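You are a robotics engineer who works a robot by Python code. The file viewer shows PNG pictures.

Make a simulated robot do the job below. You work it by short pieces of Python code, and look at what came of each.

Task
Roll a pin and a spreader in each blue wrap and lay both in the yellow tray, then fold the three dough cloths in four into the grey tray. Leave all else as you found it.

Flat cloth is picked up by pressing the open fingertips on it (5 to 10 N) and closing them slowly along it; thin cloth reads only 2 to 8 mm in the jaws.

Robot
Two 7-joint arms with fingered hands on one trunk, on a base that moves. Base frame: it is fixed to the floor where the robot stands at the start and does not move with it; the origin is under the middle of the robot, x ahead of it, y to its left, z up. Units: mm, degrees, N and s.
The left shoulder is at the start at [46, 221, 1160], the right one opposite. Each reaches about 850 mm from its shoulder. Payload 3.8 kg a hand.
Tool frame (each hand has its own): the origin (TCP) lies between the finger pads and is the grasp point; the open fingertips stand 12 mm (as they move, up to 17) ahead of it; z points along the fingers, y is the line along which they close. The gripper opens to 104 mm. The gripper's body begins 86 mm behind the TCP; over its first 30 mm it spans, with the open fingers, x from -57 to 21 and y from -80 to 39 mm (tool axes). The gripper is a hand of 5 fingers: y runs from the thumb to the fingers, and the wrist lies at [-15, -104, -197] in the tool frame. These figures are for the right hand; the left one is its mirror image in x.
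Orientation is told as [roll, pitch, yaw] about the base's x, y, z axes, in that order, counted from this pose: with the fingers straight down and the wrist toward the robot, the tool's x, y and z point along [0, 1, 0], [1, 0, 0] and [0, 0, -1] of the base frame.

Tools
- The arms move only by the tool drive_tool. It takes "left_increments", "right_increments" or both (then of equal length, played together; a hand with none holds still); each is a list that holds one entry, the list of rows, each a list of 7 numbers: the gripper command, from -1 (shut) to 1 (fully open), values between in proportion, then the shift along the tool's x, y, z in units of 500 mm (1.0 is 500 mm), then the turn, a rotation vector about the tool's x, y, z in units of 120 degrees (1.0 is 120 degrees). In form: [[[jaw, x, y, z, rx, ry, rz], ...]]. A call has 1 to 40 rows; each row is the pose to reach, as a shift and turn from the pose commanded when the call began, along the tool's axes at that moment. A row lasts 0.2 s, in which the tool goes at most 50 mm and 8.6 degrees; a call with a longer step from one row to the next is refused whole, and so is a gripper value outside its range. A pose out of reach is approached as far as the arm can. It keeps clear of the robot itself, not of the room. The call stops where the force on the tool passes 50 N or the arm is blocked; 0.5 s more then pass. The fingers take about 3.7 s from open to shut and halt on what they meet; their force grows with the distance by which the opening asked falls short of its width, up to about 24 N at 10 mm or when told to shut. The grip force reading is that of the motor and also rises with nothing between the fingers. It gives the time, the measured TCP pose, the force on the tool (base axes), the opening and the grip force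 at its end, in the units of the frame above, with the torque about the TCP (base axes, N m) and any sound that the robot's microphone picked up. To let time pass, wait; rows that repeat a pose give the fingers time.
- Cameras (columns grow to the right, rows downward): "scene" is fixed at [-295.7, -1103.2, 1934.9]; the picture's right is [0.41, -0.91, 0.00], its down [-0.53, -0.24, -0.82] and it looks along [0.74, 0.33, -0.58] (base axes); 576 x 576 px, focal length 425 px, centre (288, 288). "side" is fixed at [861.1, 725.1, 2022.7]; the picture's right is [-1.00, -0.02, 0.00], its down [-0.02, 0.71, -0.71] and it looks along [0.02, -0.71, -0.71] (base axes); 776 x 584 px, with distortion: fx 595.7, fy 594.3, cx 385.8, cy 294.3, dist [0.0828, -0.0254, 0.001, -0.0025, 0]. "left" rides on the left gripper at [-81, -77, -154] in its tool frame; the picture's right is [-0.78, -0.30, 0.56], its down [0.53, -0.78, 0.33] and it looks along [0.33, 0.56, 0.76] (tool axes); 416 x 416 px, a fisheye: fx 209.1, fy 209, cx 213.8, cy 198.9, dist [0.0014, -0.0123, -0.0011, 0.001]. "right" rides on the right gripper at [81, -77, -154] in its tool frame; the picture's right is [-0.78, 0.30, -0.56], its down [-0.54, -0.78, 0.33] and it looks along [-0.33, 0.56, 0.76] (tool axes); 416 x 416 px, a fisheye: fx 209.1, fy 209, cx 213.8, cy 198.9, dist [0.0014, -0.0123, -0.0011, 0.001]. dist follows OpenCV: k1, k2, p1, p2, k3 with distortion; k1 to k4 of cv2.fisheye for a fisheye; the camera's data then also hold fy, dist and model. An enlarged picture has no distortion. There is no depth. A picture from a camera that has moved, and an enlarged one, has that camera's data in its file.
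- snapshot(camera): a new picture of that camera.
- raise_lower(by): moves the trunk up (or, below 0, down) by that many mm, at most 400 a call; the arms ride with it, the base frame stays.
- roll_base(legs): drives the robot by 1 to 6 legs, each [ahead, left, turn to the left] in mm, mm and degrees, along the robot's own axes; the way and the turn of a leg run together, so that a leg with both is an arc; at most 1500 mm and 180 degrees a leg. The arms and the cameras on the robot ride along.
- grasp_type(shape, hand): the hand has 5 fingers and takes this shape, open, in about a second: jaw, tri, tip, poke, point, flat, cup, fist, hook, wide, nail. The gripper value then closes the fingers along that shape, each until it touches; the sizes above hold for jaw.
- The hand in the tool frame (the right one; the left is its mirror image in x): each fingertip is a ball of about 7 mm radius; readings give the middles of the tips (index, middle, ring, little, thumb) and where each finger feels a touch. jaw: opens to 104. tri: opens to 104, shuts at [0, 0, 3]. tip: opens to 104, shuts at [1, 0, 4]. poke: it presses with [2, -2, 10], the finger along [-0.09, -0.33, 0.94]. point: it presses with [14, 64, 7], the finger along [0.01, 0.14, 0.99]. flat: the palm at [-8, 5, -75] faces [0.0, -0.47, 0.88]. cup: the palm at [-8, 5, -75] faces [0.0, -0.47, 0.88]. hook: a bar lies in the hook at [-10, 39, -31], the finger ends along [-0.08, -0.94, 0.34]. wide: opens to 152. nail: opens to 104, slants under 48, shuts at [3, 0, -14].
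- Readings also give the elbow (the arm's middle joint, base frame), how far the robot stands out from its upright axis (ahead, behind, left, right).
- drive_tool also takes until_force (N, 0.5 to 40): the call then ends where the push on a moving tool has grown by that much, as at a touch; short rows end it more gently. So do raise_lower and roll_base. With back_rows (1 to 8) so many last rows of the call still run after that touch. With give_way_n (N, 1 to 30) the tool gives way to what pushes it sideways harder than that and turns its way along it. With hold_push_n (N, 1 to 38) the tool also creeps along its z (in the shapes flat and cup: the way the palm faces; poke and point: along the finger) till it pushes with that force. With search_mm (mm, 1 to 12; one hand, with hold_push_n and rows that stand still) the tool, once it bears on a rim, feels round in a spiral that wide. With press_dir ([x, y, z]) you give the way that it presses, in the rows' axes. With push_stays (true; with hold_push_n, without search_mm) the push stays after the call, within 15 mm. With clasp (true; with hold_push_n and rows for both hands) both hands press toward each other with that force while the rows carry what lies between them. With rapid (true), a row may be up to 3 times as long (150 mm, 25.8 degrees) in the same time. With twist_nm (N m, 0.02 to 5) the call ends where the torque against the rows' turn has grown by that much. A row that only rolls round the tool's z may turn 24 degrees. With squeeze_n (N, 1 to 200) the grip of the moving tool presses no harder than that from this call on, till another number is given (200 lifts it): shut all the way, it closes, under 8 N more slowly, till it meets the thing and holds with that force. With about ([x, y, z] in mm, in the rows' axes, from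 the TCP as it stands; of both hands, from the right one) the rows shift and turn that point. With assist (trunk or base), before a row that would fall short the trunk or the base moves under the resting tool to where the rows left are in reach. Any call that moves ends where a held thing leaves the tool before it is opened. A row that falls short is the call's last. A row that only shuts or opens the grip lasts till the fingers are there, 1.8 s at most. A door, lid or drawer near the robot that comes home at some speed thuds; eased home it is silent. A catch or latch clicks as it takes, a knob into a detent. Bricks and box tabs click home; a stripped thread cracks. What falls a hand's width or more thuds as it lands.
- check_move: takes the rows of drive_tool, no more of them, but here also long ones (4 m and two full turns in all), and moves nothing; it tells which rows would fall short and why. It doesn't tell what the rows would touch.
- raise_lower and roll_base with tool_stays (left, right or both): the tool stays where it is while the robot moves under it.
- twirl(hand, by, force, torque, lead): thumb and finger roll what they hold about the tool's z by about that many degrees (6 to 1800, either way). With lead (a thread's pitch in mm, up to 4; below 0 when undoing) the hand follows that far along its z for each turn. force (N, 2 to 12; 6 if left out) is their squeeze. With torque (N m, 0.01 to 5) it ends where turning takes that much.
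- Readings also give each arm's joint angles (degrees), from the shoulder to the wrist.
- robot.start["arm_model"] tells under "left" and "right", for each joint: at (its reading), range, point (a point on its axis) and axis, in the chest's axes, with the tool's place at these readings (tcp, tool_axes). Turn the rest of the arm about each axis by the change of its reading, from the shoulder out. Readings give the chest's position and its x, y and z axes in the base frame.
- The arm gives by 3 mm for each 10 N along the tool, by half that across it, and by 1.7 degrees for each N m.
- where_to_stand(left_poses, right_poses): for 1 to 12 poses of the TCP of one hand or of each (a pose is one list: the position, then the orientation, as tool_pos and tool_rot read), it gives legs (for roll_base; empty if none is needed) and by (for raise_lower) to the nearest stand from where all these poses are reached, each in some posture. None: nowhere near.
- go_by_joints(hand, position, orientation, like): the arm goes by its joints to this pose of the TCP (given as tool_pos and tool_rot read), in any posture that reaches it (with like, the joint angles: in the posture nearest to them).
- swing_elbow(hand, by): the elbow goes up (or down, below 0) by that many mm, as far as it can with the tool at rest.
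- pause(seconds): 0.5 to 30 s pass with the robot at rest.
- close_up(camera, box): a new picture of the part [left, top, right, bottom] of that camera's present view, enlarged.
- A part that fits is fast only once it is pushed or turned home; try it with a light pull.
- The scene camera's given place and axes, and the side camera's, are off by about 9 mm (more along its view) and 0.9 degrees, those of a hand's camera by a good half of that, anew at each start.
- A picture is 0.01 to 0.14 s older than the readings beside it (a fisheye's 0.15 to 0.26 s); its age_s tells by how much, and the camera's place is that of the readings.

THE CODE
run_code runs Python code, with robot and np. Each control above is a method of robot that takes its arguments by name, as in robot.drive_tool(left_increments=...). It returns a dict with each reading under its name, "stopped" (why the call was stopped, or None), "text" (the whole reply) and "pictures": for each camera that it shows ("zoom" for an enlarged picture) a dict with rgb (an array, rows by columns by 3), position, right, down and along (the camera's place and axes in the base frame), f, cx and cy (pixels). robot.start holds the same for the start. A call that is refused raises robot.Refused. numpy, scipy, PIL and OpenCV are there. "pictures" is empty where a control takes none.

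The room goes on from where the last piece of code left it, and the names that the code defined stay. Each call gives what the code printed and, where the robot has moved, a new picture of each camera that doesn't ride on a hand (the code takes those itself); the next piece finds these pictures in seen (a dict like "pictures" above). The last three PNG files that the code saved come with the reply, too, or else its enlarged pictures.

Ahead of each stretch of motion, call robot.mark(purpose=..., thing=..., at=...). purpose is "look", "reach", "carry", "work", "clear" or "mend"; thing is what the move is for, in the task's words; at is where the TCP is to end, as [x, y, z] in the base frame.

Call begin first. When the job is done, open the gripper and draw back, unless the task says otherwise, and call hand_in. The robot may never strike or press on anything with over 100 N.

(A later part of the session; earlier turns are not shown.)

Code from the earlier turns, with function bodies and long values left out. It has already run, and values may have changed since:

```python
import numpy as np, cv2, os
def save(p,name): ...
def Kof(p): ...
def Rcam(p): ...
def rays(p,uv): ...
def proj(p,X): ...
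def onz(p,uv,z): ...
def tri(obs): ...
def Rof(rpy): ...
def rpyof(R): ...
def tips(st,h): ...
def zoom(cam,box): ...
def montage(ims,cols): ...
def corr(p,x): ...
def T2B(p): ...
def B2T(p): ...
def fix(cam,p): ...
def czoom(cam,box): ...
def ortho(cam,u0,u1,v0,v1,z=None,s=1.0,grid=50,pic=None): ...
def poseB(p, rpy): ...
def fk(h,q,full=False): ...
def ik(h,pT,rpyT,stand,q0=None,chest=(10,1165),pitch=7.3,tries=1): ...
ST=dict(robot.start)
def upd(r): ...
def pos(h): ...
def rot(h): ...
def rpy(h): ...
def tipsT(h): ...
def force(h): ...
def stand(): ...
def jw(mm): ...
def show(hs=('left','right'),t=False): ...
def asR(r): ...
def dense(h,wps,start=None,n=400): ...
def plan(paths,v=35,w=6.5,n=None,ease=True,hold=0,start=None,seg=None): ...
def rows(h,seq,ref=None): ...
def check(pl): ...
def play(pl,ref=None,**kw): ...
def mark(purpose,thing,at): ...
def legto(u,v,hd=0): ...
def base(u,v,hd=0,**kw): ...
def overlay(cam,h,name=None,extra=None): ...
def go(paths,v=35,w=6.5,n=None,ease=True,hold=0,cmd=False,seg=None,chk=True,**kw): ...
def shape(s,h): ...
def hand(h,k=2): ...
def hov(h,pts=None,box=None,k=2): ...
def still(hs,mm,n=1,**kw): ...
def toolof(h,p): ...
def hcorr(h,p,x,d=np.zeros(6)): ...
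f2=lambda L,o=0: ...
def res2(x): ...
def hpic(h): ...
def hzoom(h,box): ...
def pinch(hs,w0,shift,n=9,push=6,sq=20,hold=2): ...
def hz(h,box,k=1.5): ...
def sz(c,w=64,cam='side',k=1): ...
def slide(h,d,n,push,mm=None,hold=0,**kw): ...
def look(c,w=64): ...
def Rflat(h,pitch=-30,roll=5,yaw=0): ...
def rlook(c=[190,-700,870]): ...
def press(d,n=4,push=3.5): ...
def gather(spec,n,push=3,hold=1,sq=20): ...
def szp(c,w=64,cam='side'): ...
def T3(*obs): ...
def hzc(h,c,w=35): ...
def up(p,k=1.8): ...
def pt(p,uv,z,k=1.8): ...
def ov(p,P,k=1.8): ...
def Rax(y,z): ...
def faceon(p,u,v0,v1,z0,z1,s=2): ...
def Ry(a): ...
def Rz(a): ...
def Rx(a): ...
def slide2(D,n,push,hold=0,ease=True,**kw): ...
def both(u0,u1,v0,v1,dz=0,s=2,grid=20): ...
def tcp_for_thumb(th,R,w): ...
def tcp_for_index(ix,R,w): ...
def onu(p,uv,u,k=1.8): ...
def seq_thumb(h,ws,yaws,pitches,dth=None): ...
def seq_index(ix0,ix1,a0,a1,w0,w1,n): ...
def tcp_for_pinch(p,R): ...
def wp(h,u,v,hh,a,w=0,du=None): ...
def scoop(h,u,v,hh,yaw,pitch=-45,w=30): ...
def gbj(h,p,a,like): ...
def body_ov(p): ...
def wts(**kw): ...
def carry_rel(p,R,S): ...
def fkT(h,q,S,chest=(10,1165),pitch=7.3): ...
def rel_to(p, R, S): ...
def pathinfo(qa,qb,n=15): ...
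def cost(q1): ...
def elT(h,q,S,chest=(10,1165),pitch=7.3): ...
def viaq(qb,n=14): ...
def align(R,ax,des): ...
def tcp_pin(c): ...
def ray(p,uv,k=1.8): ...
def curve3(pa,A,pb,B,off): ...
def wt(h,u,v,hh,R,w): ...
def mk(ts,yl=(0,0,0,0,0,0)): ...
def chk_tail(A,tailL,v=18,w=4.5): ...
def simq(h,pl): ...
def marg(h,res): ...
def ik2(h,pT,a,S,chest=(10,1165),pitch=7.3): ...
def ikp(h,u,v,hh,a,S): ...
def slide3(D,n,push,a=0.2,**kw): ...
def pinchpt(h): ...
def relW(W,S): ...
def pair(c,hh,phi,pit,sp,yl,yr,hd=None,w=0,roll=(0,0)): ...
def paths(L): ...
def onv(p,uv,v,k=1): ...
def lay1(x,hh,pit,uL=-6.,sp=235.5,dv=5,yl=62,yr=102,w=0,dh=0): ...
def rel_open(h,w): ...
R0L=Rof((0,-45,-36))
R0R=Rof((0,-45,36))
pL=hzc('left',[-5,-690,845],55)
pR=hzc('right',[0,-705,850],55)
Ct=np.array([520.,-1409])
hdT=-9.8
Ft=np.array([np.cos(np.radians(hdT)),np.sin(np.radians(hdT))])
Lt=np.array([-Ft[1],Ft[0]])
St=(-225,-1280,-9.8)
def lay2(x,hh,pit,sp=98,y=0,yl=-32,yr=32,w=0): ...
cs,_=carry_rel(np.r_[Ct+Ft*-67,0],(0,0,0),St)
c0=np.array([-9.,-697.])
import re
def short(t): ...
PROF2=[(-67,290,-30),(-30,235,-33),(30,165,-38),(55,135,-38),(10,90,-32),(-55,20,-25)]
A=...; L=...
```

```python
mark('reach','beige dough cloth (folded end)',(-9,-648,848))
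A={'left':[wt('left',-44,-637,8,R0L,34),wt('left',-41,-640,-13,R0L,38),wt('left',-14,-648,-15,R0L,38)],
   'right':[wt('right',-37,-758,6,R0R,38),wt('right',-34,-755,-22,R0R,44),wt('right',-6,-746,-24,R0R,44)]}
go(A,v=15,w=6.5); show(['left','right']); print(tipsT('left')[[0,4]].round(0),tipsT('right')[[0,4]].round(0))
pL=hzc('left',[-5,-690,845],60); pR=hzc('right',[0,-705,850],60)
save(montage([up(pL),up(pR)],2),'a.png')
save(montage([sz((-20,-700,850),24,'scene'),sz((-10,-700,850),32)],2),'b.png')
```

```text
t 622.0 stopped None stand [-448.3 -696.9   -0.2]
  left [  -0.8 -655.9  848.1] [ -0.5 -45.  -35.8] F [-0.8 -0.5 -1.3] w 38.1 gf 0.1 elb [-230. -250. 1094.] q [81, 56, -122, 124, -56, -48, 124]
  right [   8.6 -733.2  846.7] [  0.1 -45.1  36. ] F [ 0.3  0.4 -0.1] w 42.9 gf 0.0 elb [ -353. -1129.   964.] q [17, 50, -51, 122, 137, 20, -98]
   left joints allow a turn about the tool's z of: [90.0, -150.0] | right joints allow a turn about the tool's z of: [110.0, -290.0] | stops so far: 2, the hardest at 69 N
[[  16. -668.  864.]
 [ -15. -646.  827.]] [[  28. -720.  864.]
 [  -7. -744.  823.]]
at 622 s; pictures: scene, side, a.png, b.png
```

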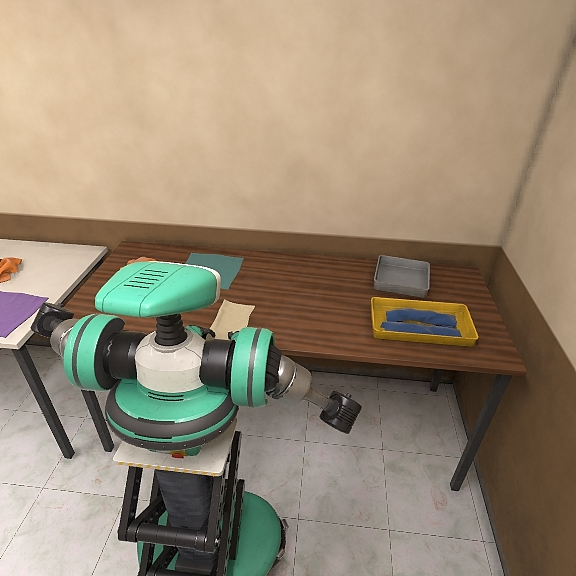

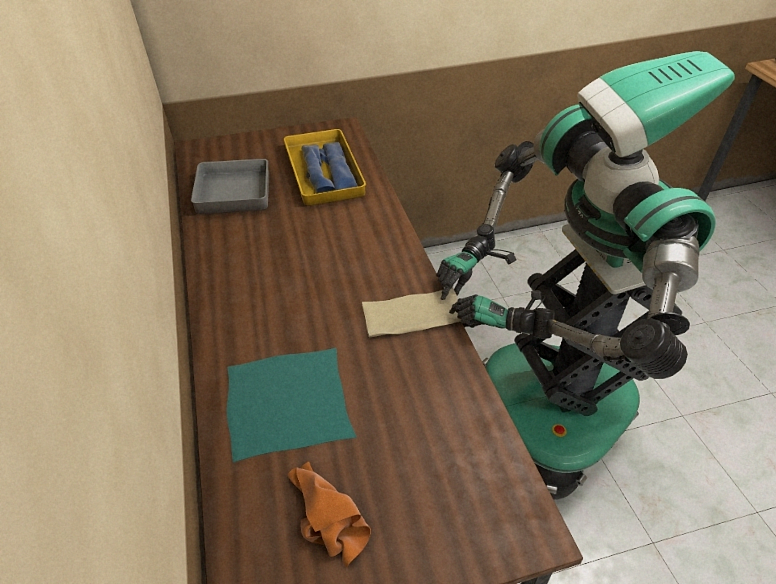

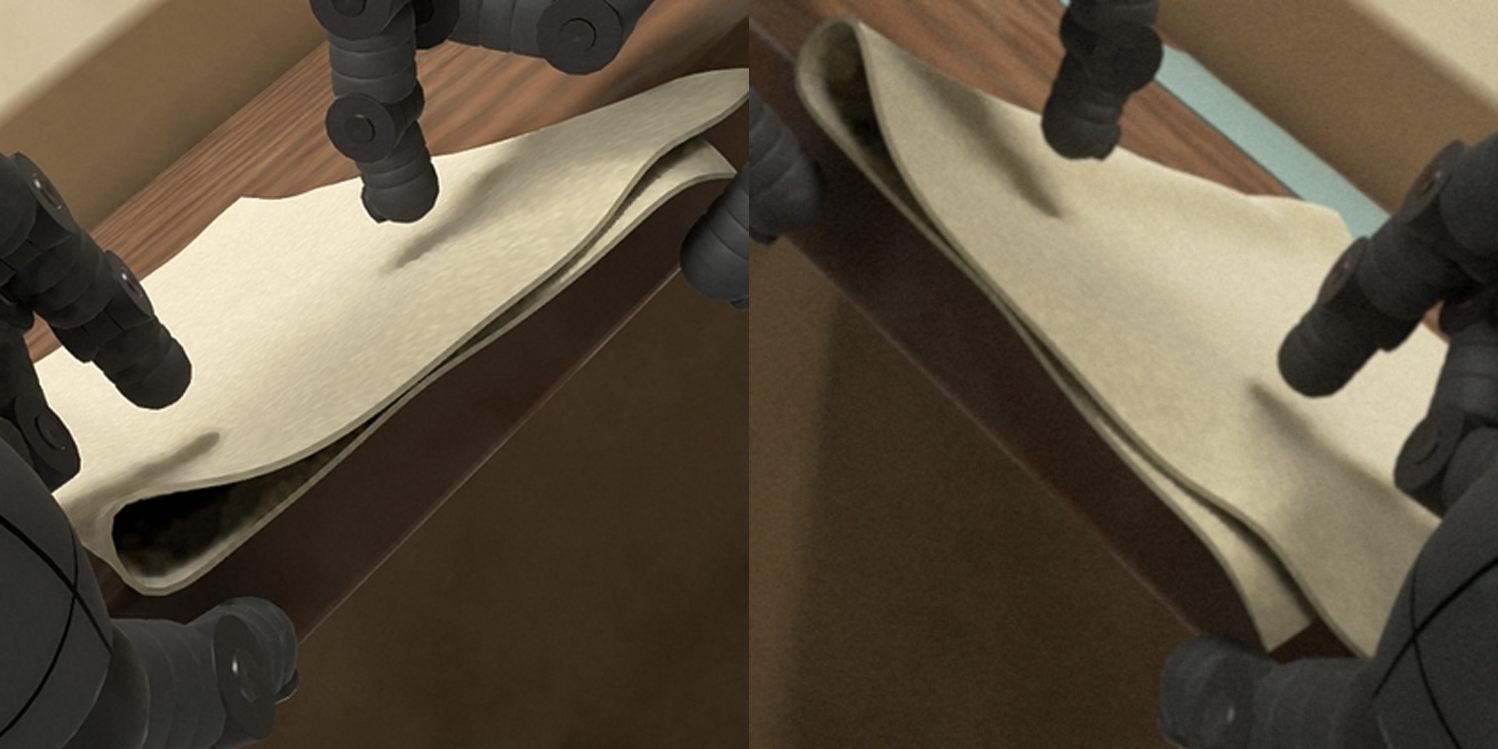

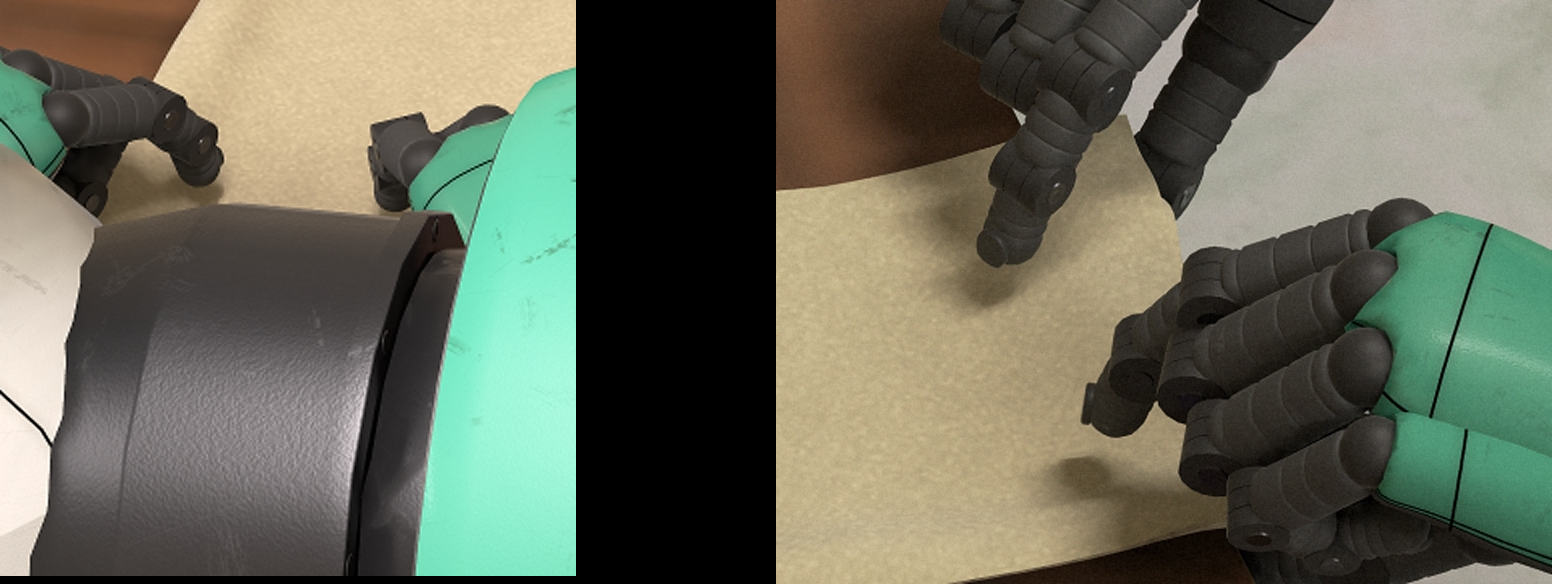

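```python
k=1.8
print('R thumb',T3((pL,(712,255),k),(pR,(447,683),k)))
print('bottom corner',T3((pL,(735,176),k),(pR,(519,652),k)))
print('L thumb',T3((pL,(262,632),k),(pR,(38,170),k)))
print('loop bottom',T3((pL,(150,594),k),(pR,(48,75),k)))
print('loop top',T3((pL,(118,503),k),(pR,(105,20),k)))
print('R index',T3((pL,(402,188),k),(pR,(563,362),k)))
for u in(-8,-12,-16): print(onu(pR,(519,652),u),onu(pR,(450,540),u))
```

```text
R thumb (array([ -24., -745.,  -15.]), [2.7, 2.7])
bottom corner (array([ -32., -750.,   -3.]), [3.8, 3.8])
L thumb (array([ -24., -647.,   -5.]), [5.1, 5.1])
loop bottom (array([ -23., -639.,    8.]), [3.7, 3.7])
loop top (array([ -24., -643.,   21.]), [3.5, 3.5])
R index (array([   9., -724.,   21.]), [3.0, 3.0])
[  -8. -748.  833.] [  -8. -731.  838.]
[ -12. -749.  835.] [ -12. -731.  840.]
[ -16. -749.  836.] [ -16. -732.  841.]
at 622 s; pictures: none, as the robot has not moved
```

```python
for z in (838,841,844): print('L loop bottom',pt(pL,(150,594),z),' edge',pt(pL,(260,515),z),pt(pL,(380,410),z))
print('table top edge? ',[pt(pL,uv,843) for uv in[(85,600),(400,392)]])
def drawp(p,X,k=1.8,im=None,c=(255,0,0)):
    im=up(p,k) if im is None else im
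    for x in X:
        q=(proj(p,T2B(x))[0]+.5)*k-.5; cv2.drawMarker(im,(int(q[0]),int(q[1])),c,cv2.MARKER_CROSS,14,2)
    return im
a=drawp(pL,[tipsT('left')[4],tipsT('left')[0]]); a=drawp(pL,[(-3,v,843) for v in range(-600,-780,-20)],im=a,c=(0,255,0)); a=drawp(pL,[(-23,v,843) for v in range(-630,-780,-10)],im=a,c=(0,0,255))
b=drawp(pR,[tipsT('right')[4],tipsT('right')[0]]); b=drawp(pR,[(5,v,848) for v in range(-600,-800,-20)],im=b,c=(0,255,0)); b=drawp(pR,[(-15,v,844) for v in range(-630,-780,-10)],im=b,c=(0,0,255))
save(montage([a,b],2),'a.png')
```

```text
L loop bottom [[   0. -641.  838.]]  edge [[  -7. -662.  838.]] [[ -10. -688.  838.]]
L loop bottom [[  -8. -640.  841.]]  edge [[ -16. -660.  841.]] [[ -18. -685.  841.]]
L loop bottom [[ -17. -639.  844.]]  edge [[ -24. -658.  844.]] [[ -26. -681.  844.]]
table top edge?  [array([[   5., -633.,  843.]]), array([[ -23., -687.,  843.]])]
at 622 s; pictures: a.png
```

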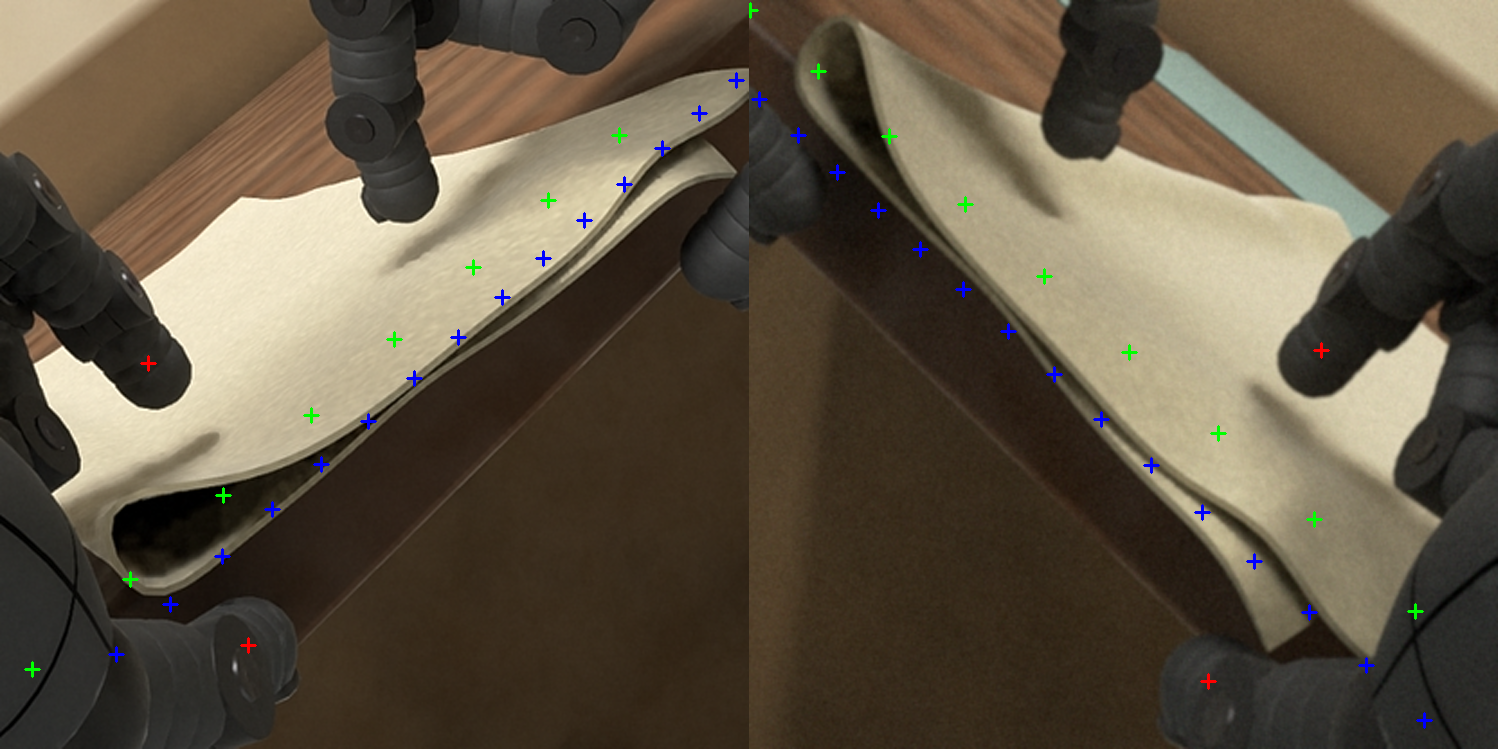

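```python
A={'left':[wt('left',-13,-649,-3,R0L,22),wt('left',-11,-650,6,R0L,0)],'right':[wt('right',-5,-742,-7,R0R,24),wt('right',-3,-742,6,R0R,0)]}
go(A,n=8,ease=False,hold=2,squeeze_n=5); show(['left','right'])
print(pinchpt('left').round(1),pinchpt('right').round(1))
pL=hzc('left',[-5,-690,850],60); pR=hzc('right',[0,-705,855],60)
save(montage([up(pL),up(pR)],2),'a.png')
save(montage([sz((-20,-700,850),24,'scene'),sz((-10,-700,850),32)],2),'b.png')
```

```text
t 624.5 stopped None stand [-448.3 -696.9   -0.2]
  left [  -8.8 -652.   856.4] [  0.5 -45.  -36.5] F [-0.5 -0.6 -1. ] w 0.0 gf 5.0 elb [-237. -244. 1098.] q [81, 58, -122, 126, -55, -48, 122]
  right [   0.1 -740.8  860.7] [  0.1 -45.1  36. ] F [0.4 0.3 0.1] w 0.0 gf 4.5 elb [ -355. -1142.   976.] q [16, 54, -51, 125, 139, 21, -97]
   left_mean force: [-0.31, -0.69, -1.1] | right_mean force: [0.27, 0.35, 0.13] | left joints allow a turn about the tool's z of: [80.0, -150.0] | right joints allow a turn about the tool's z of: [110.0, -290.0] | stops so far: 2, the hardest at 69 N
[  -7.3 -653.   853.2] [   1.5 -739.7  857.5]
at 625 s; pictures: scene, side, a.png, b.png
```

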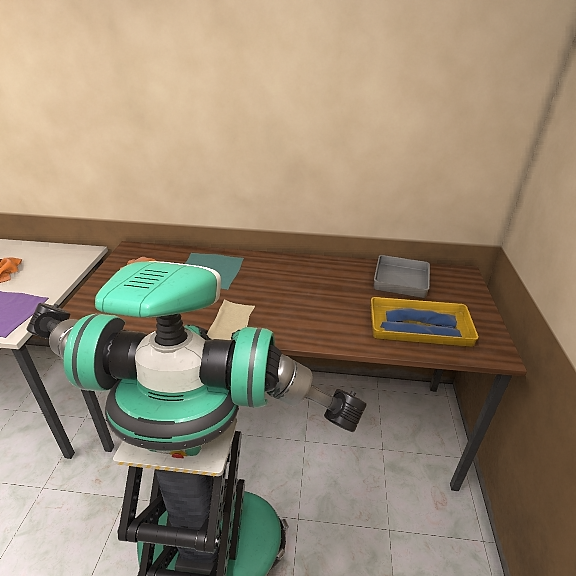

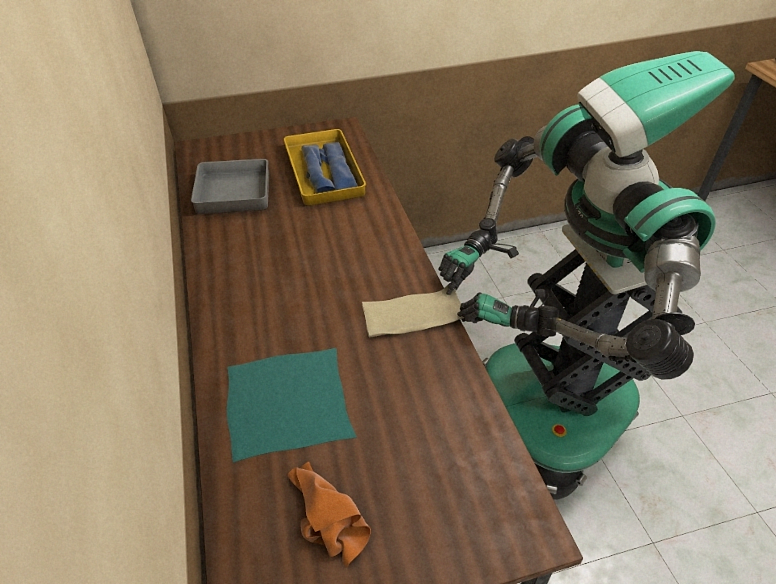

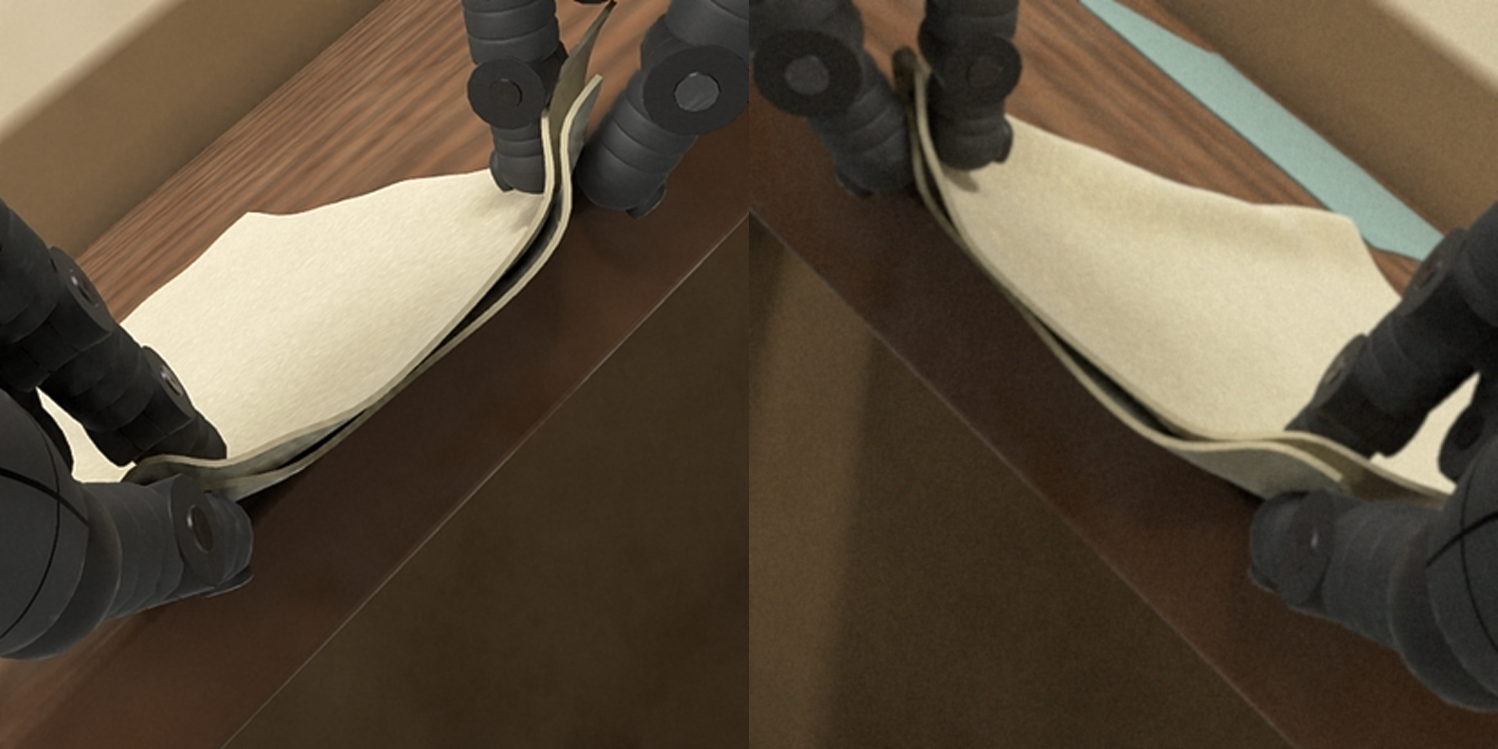

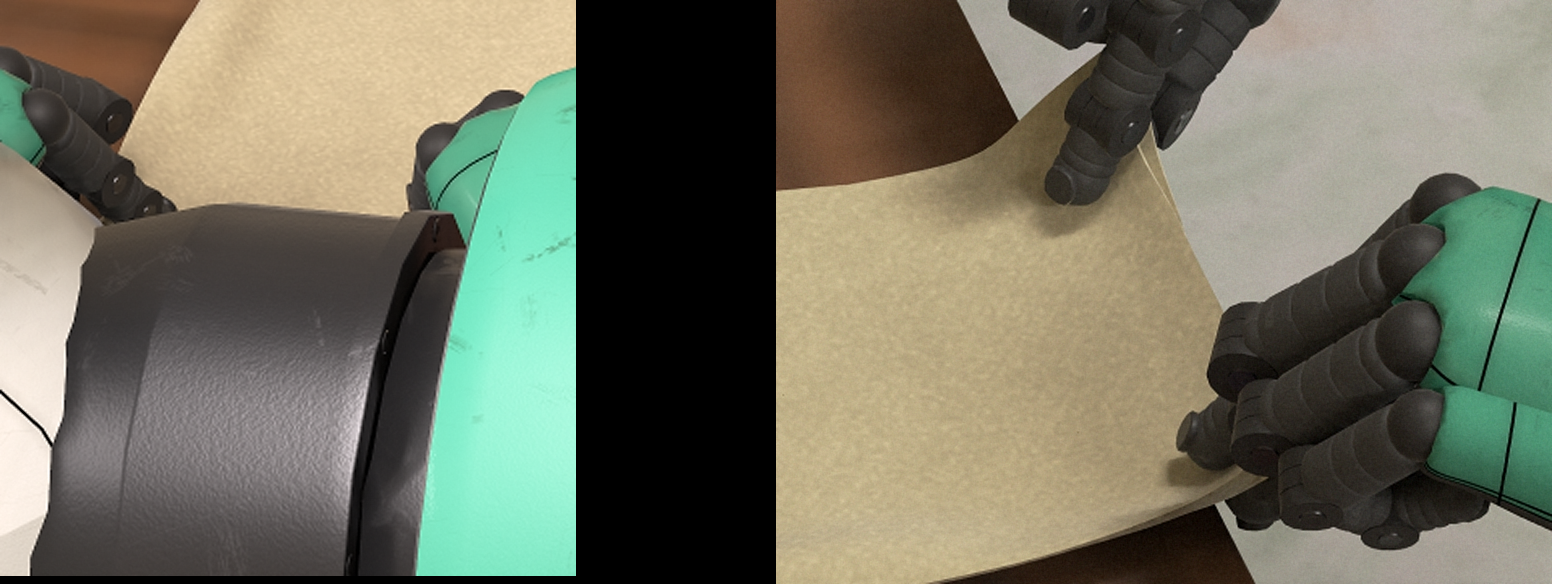

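```python
SP2=88
def lay2(x,hh,pit,sp=None,y=0,yl=-33,yr=36,w=0):
    return pair(Ct+Ft*x+Lt*y,hh,hdT,pit,SP2 if sp is None else sp,yl,yr,hd=hdT,w=w)
cs,_=carry_rel(np.r_[Ct+Ft*-67,0],(0,0,0),St)
c0=np.array([-7.,-696.4])
L=[pair(c0+[22,0],60,0,-44,SP2,-35,38),pair(c0+[80,-2],160,0,-41,SP2,-34,40),pair(c0+[170,-4],270,0,-36,SP2,-33,40),pair(cs[:2],335,0,-32,SP2,-33,37)]
A=paths(L)
B={h:A[h]+relW([lay2(*p)[h] for p in PROF2],St) for h in A}
print(short(check(plan(B))))
mark('carry','beige dough cloth (to the grey tray)',np.r_[Ct+Ft*-67,1178])
go(A,v=30,w=5,squeeze_n=5); show(['left','right'])
save(montage([sz((240,-700,1030),110),sz((240,-700,1030),100,'scene')],2),'a.png')
save(montage([up(hpic('left'),1.6),up(hpic('right'),1.6)],2),'b.png')
```

```text
['ok']
t 631.2 stopped None stand [-448.3 -696.9   -0.2]
  left [ 241.  -654.  1180.6] [  0.  -32.  -32.7] F [-0.7 -0.8 -1.2] w 0.0 gf 5.0 elb [-143. -342. 1158.] q [93, 32, -62, 81, 65, -48, 16]
  right [ 249.2 -743.2 1186.5] [ -0.2 -31.9  37.1] F [0.2 0.8 0. ] w 0.0 gf 4.7 elb [ -183. -1033.  1316.] q [136, 27, -128, 75, 139, -15, -13]
   left joints allow a turn about the tool's z of: [70.0, -120.0] | right joints allow a turn about the tool's z of: [10.0, -50.0] | stops so far: 2, the hardest at 69 N
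at 632 s; pictures: scene, side, a.png, b.png
```

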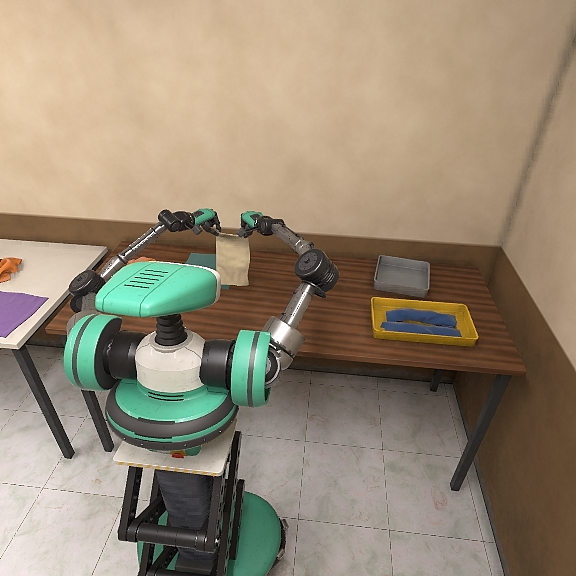

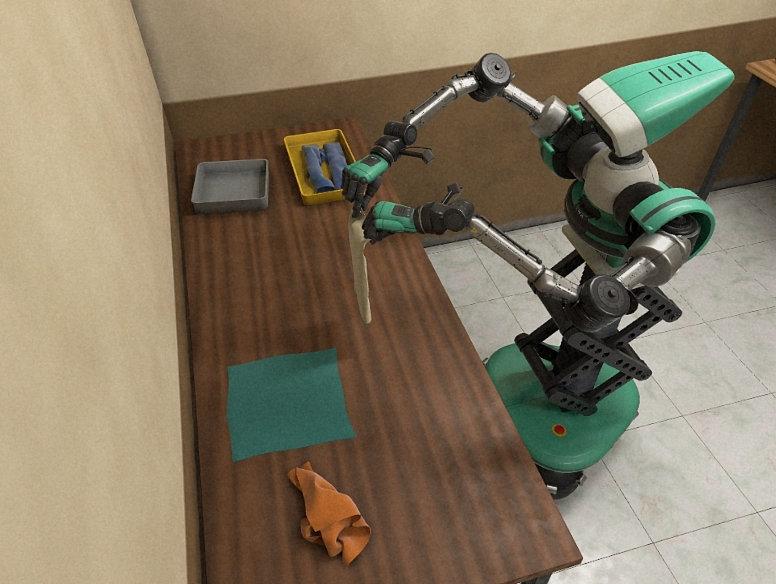

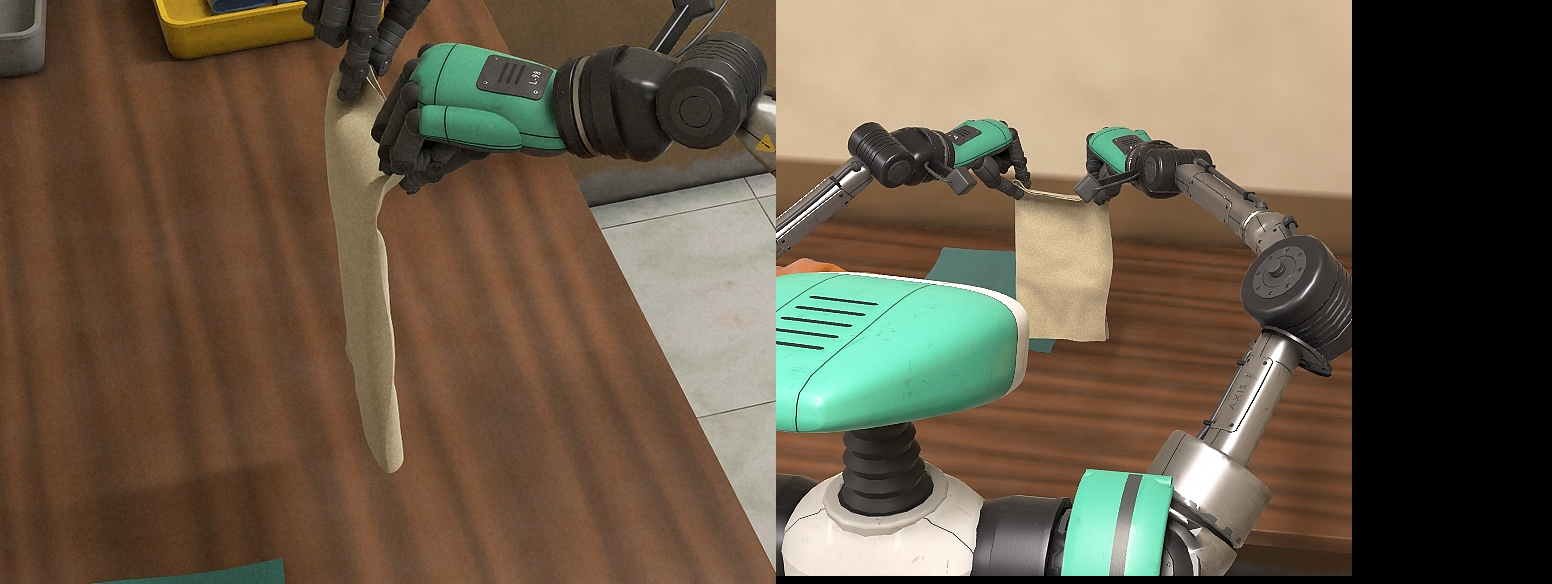

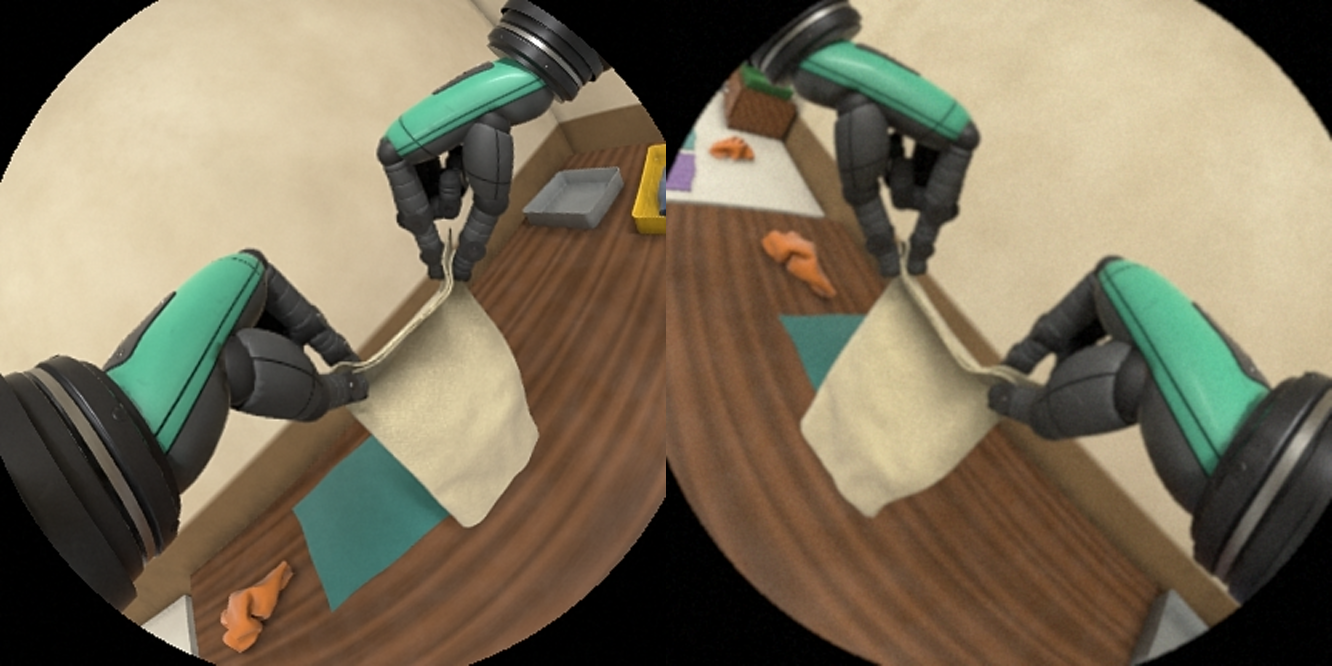

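```python
print([l for l in ST['text'].split('\n') if 'stands out' in l])
base(*St); show(['left','right']); print(pinchpt('left').round(1),pinchpt('right').round(1))
pL=hpic('left'); pR=hpic('right')
save(montage([sz((470,-1400,1000),90),sz((470,-1400,1000),80,'scene')],2),'a.png')
save(montage([up(pL,1.8),up(pR,1.8)],2),'b.png')
```

```text
['stands out: [730.0, 370.0, 440.0, 420.0]']
t 635.5 stopped None stand [ -227.3 -1293.5   -10.3]
  left [  458.9 -1364.8  1181.3] [ -0.  -32.  -42.7] F [-0.7 -1.  -1.1] w 0.0 gf 4.9 elb [ 137. -992. 1158.] q [93, 33, -62, 81, 65, -48, 16]
  right [  451.6 -1454.9  1186.8] [ -0.3 -31.9  27.1] F [0.3 0.7 0. ] w 0.0 gf 5.3 elb [  -23. -1666.  1316.] q [136, 27, -128, 75, 139, -15, -13]
   stops so far: 2, the hardest at 69 N
[  459.7 -1365.5  1177.8] [  452.5 -1454.5  1183.3]
at 636 s; pictures: scene, side, a.png, b.png
```

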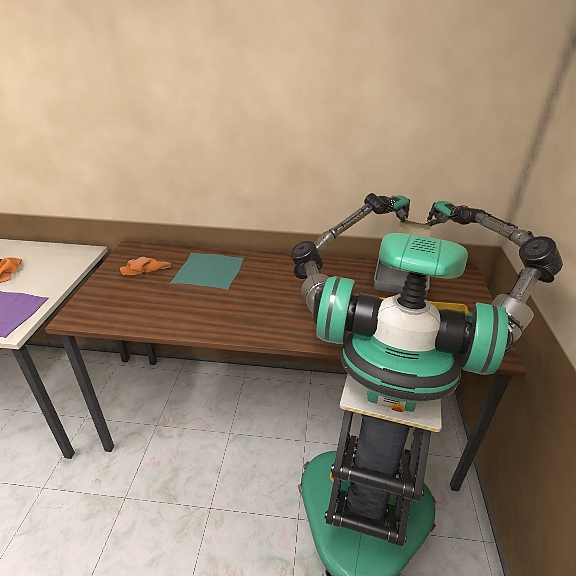

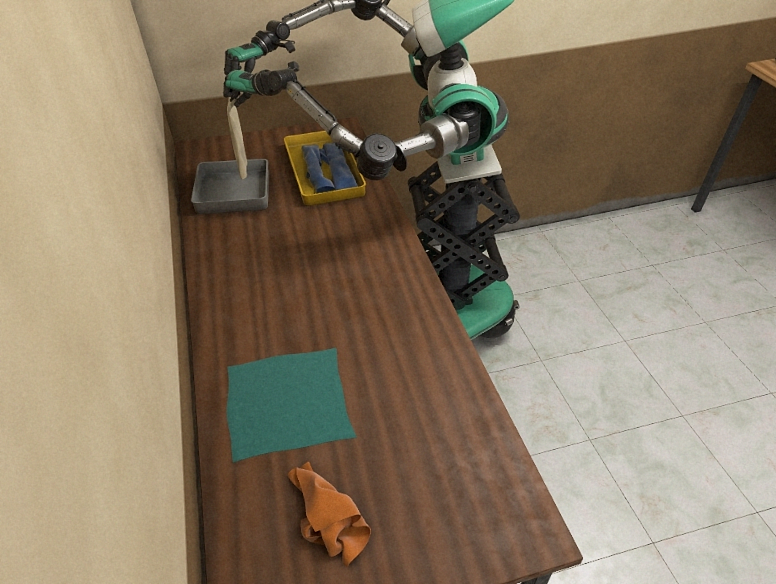

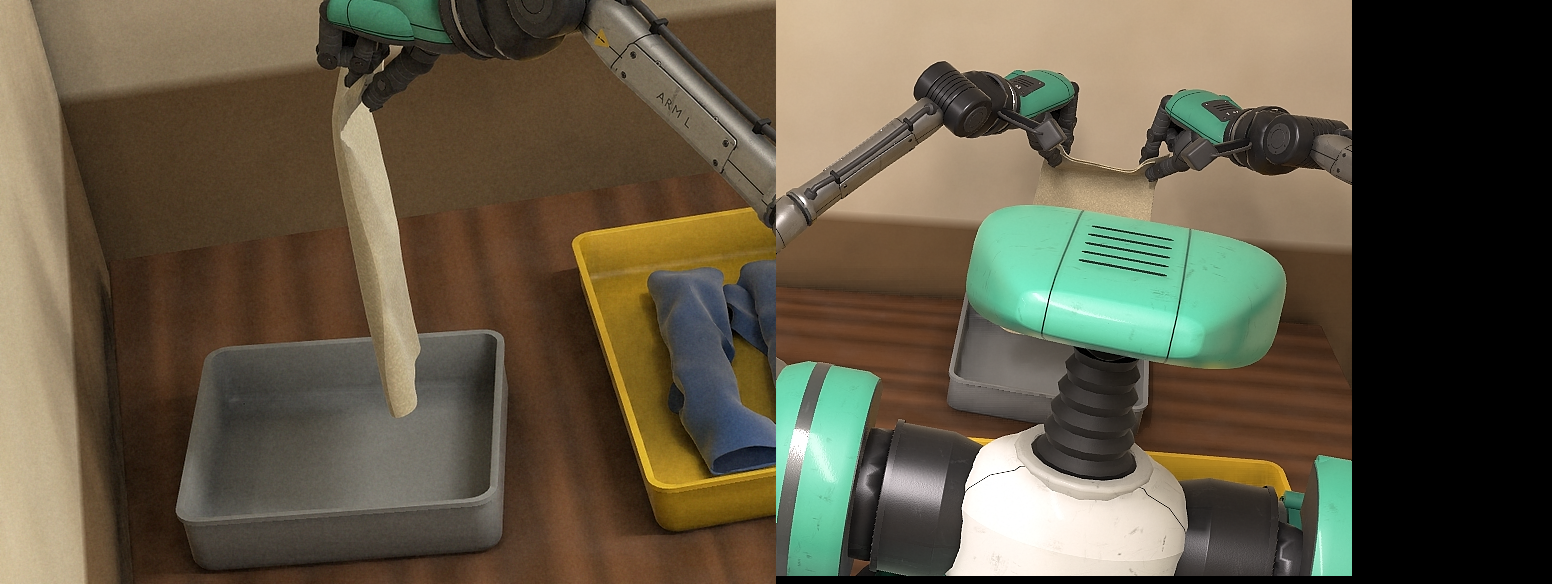

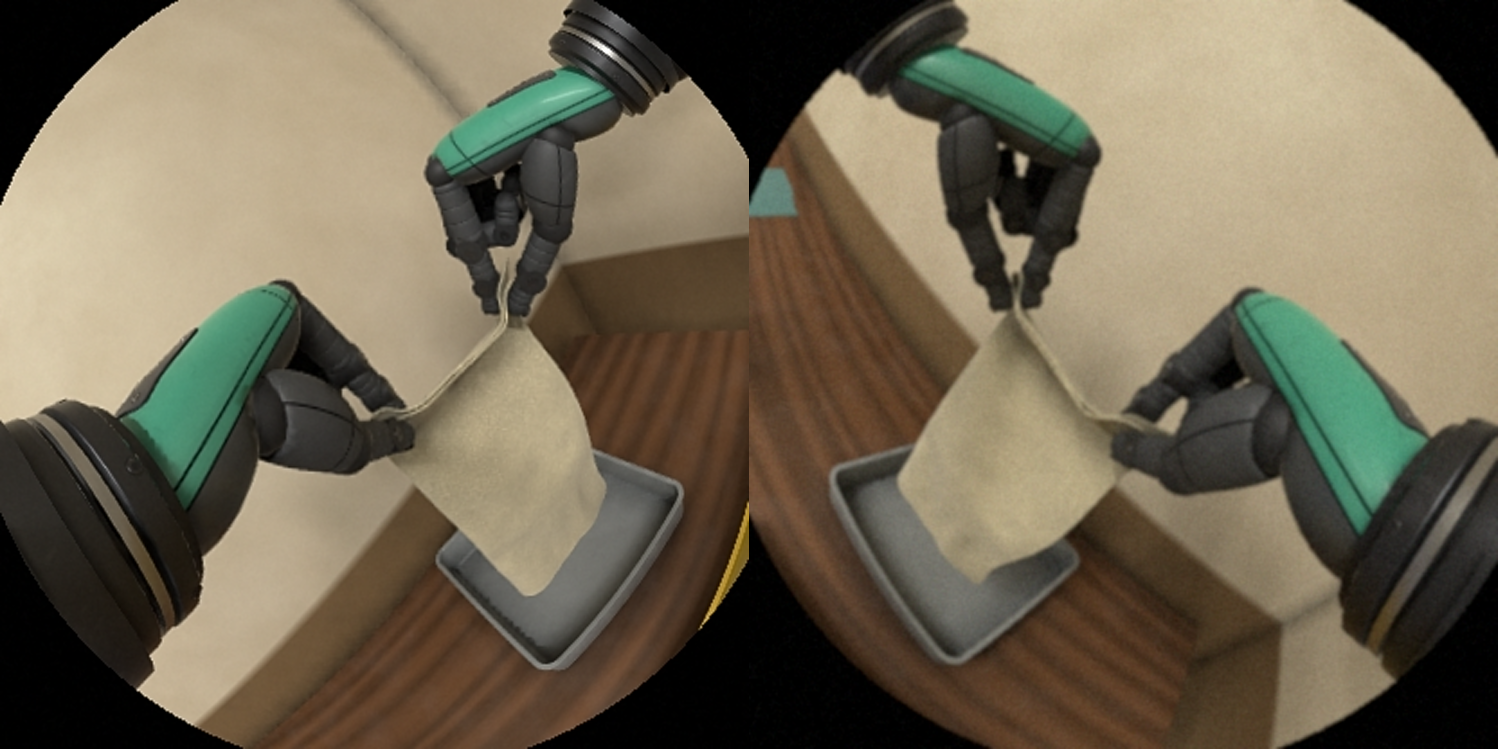

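```python
def trayxy(X): d=np.array(X).ravel()[:2]-Ct; return np.round([d@Ft,d@Lt],0)
for nm,p,uvs,z in(('L',pL,[(548,668),(683,490),(437,560)],892),('R',pR,[(83,468),(209,662),(329,558)],897)):
    print(nm,[trayxy(pt(p,uv,z)) for uv in uvs])
for a,b in[((535,595),(149,482)),((605,490),(230,583))]:
    X,e=T3((pL,a,1.8),(pR,b,1.8)); print(X,e,trayxy(X))
print(trayxy(pinchpt('left')),trayxy(pinchpt('right')))
ps=czoom('side',[180,60,340,220]) if False else None
im=sz((480,-1400,930),48); save(im,'a.png')
```

```text
L [array([-111.,  107.]), array([-114., -112.]), array([106., 108.])]
R [array([-111.,  116.]), array([-104., -115.]), array([ 115., -106.])]
[  466. -1341.   103.] [0.7, 0.7] [-65.  58.]
[  462. -1463.    94.] [2.8, 2.8] [-48. -63.]
[-67.  33.] [-59. -56.]
at 637 s; pictures: a.png
```

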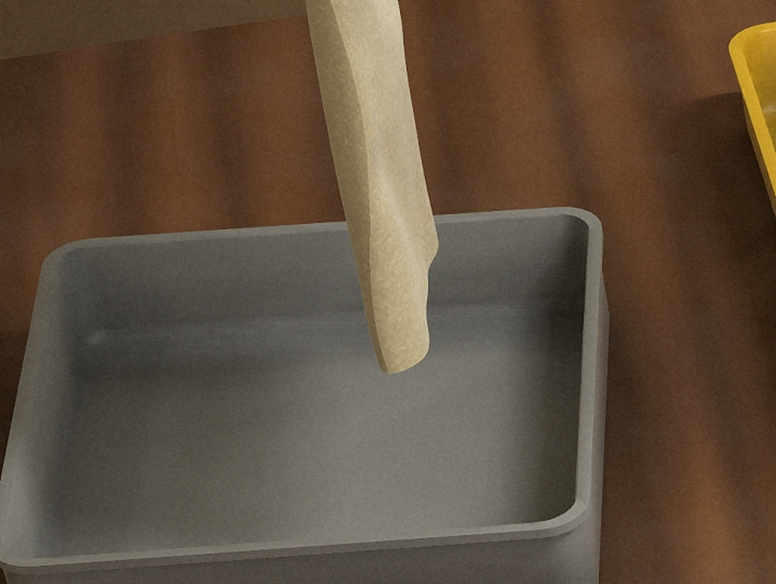

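```python
def toolortho(p,h,xt=0,s=4):
    ys=np.arange(-130,70,1/s); zs=np.arange(-200,20,1/s); Y,Z=np.meshgrid(ys,zs)
    X=T2B(pos(h)+np.c_[np.full(Y.size,xt),Y.ravel(),Z.ravel()]@rot(h).T)
    q=proj(p,X).astype(np.float32).reshape(*Y.shape,2); im=cv2.remap(p['rgb'],q[...,0],q[...,1],cv2.INTER_CUBIC)
    for y in range(-120,70,20):
        cv2.putText(im,str(y),(int((y+130)*s)-12,12),0,0.45,(255,0,0),1)
        for z in range(-180,20,20):
            cv2.drawMarker(im,(int((y+130)*s),int((z+200)*s)),(255,0,0),cv2.MARKER_CROSS,6,1); cv2.putText(im,str(z),(0,int((z+200)*s)+4),0,0.45,(255,0,0),1)
    return im
save(montage([toolortho(pL,'right'),toolortho(pR,'left')],2),'a.png')
```

```text
at 637 s; pictures: a.png
```

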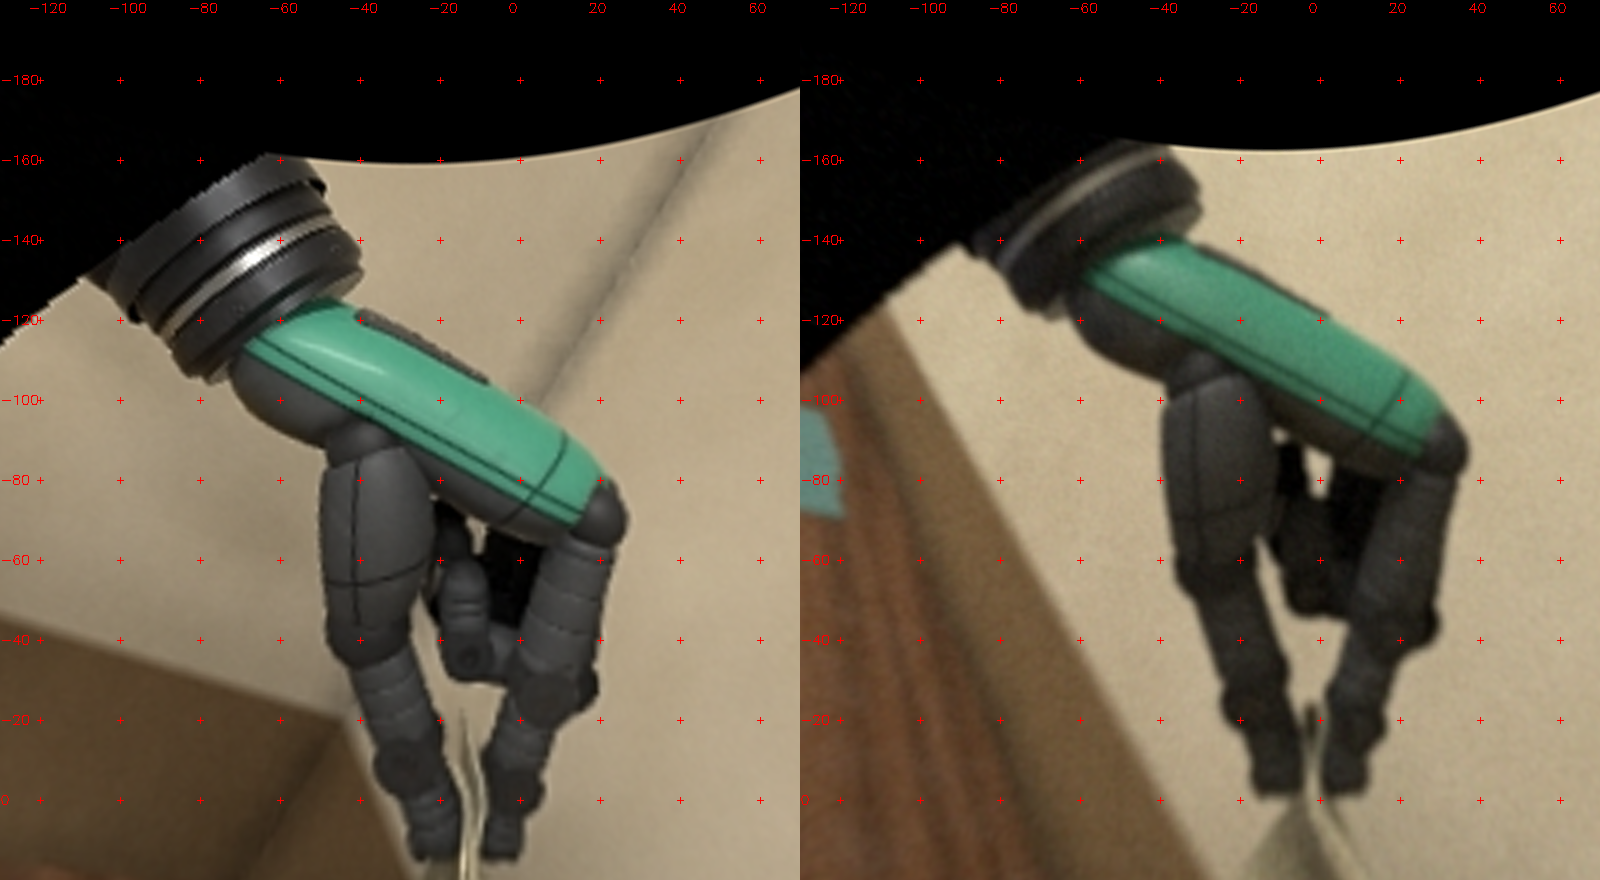

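```python
hdS=stand()[2]
def lay2(x,hh,pit,sp=None,y=-8,yl=-33,yr=36,w=0,dr=0):
    d=pair(Ct+Ft*x+Lt*y,hh,hdT,pit,SP2 if sp is None else sp,yl,yr,hd=hdT,w=w)
    p,R,ww=d['right']; d['right']=(p+np.r_[Ft*dr,0],R,ww); return d
P1=[(-65,285,-31),(-52,253,-31),(-14,216,-33),(28,172,-38),(56,138,-42)]
P2=[(40,116,-38),(5,96,-32),(-24,68,-26),(-40,42,-22),(-45,24,-20)]
print(short(check(plan(paths([lay2(*p) for p in P1+P2])))))
mark('work','beige dough cloth (second fold, in the grey tray)',np.r_[Ct+Ft*-45,867])
go(paths([lay2(*p) for p in P1]),v=18,squeeze_n=5); show(['left','right'])
pL=hpic('left'); pR=hpic('right')
save(sz((500,-1400,900),56),'a.png')
save(montage([up(hzc('left',np.r_[Ct,860],75),1.8),up(hzc('right',np.r_[Ct,860],75),1.8)],2),'b.png')
```

```text
['ok']
t 640.7 stopped None stand [ -227.4 -1293.4   -10.3]
  left [  580.2 -1383.2   983.2] [  0.  -41.8 -42.9] F [-1.  -2.  -1.6] w 0.0 gf 5.2 elb [  134. -1098.  1073.] q [76, 10, -50, 36, 100, -20, -52]
  right [  571.2 -1471.4   987.2] [  0.2 -42.   25.9] F [0.5 1.4 0.2] w 0.0 gf 4.8 elb [   68. -1532.  1123.] q [86, -2, -59, 6, 139, -29, -86]
   left joints allow a turn about the tool's z of: [0.0, 0.0] | right joints allow a turn about the tool's z of: [0.0, 0.0] | stops so far: 2, the hardest at 69 N
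at 641 s; pictures: scene, side, a.png, b.png
```

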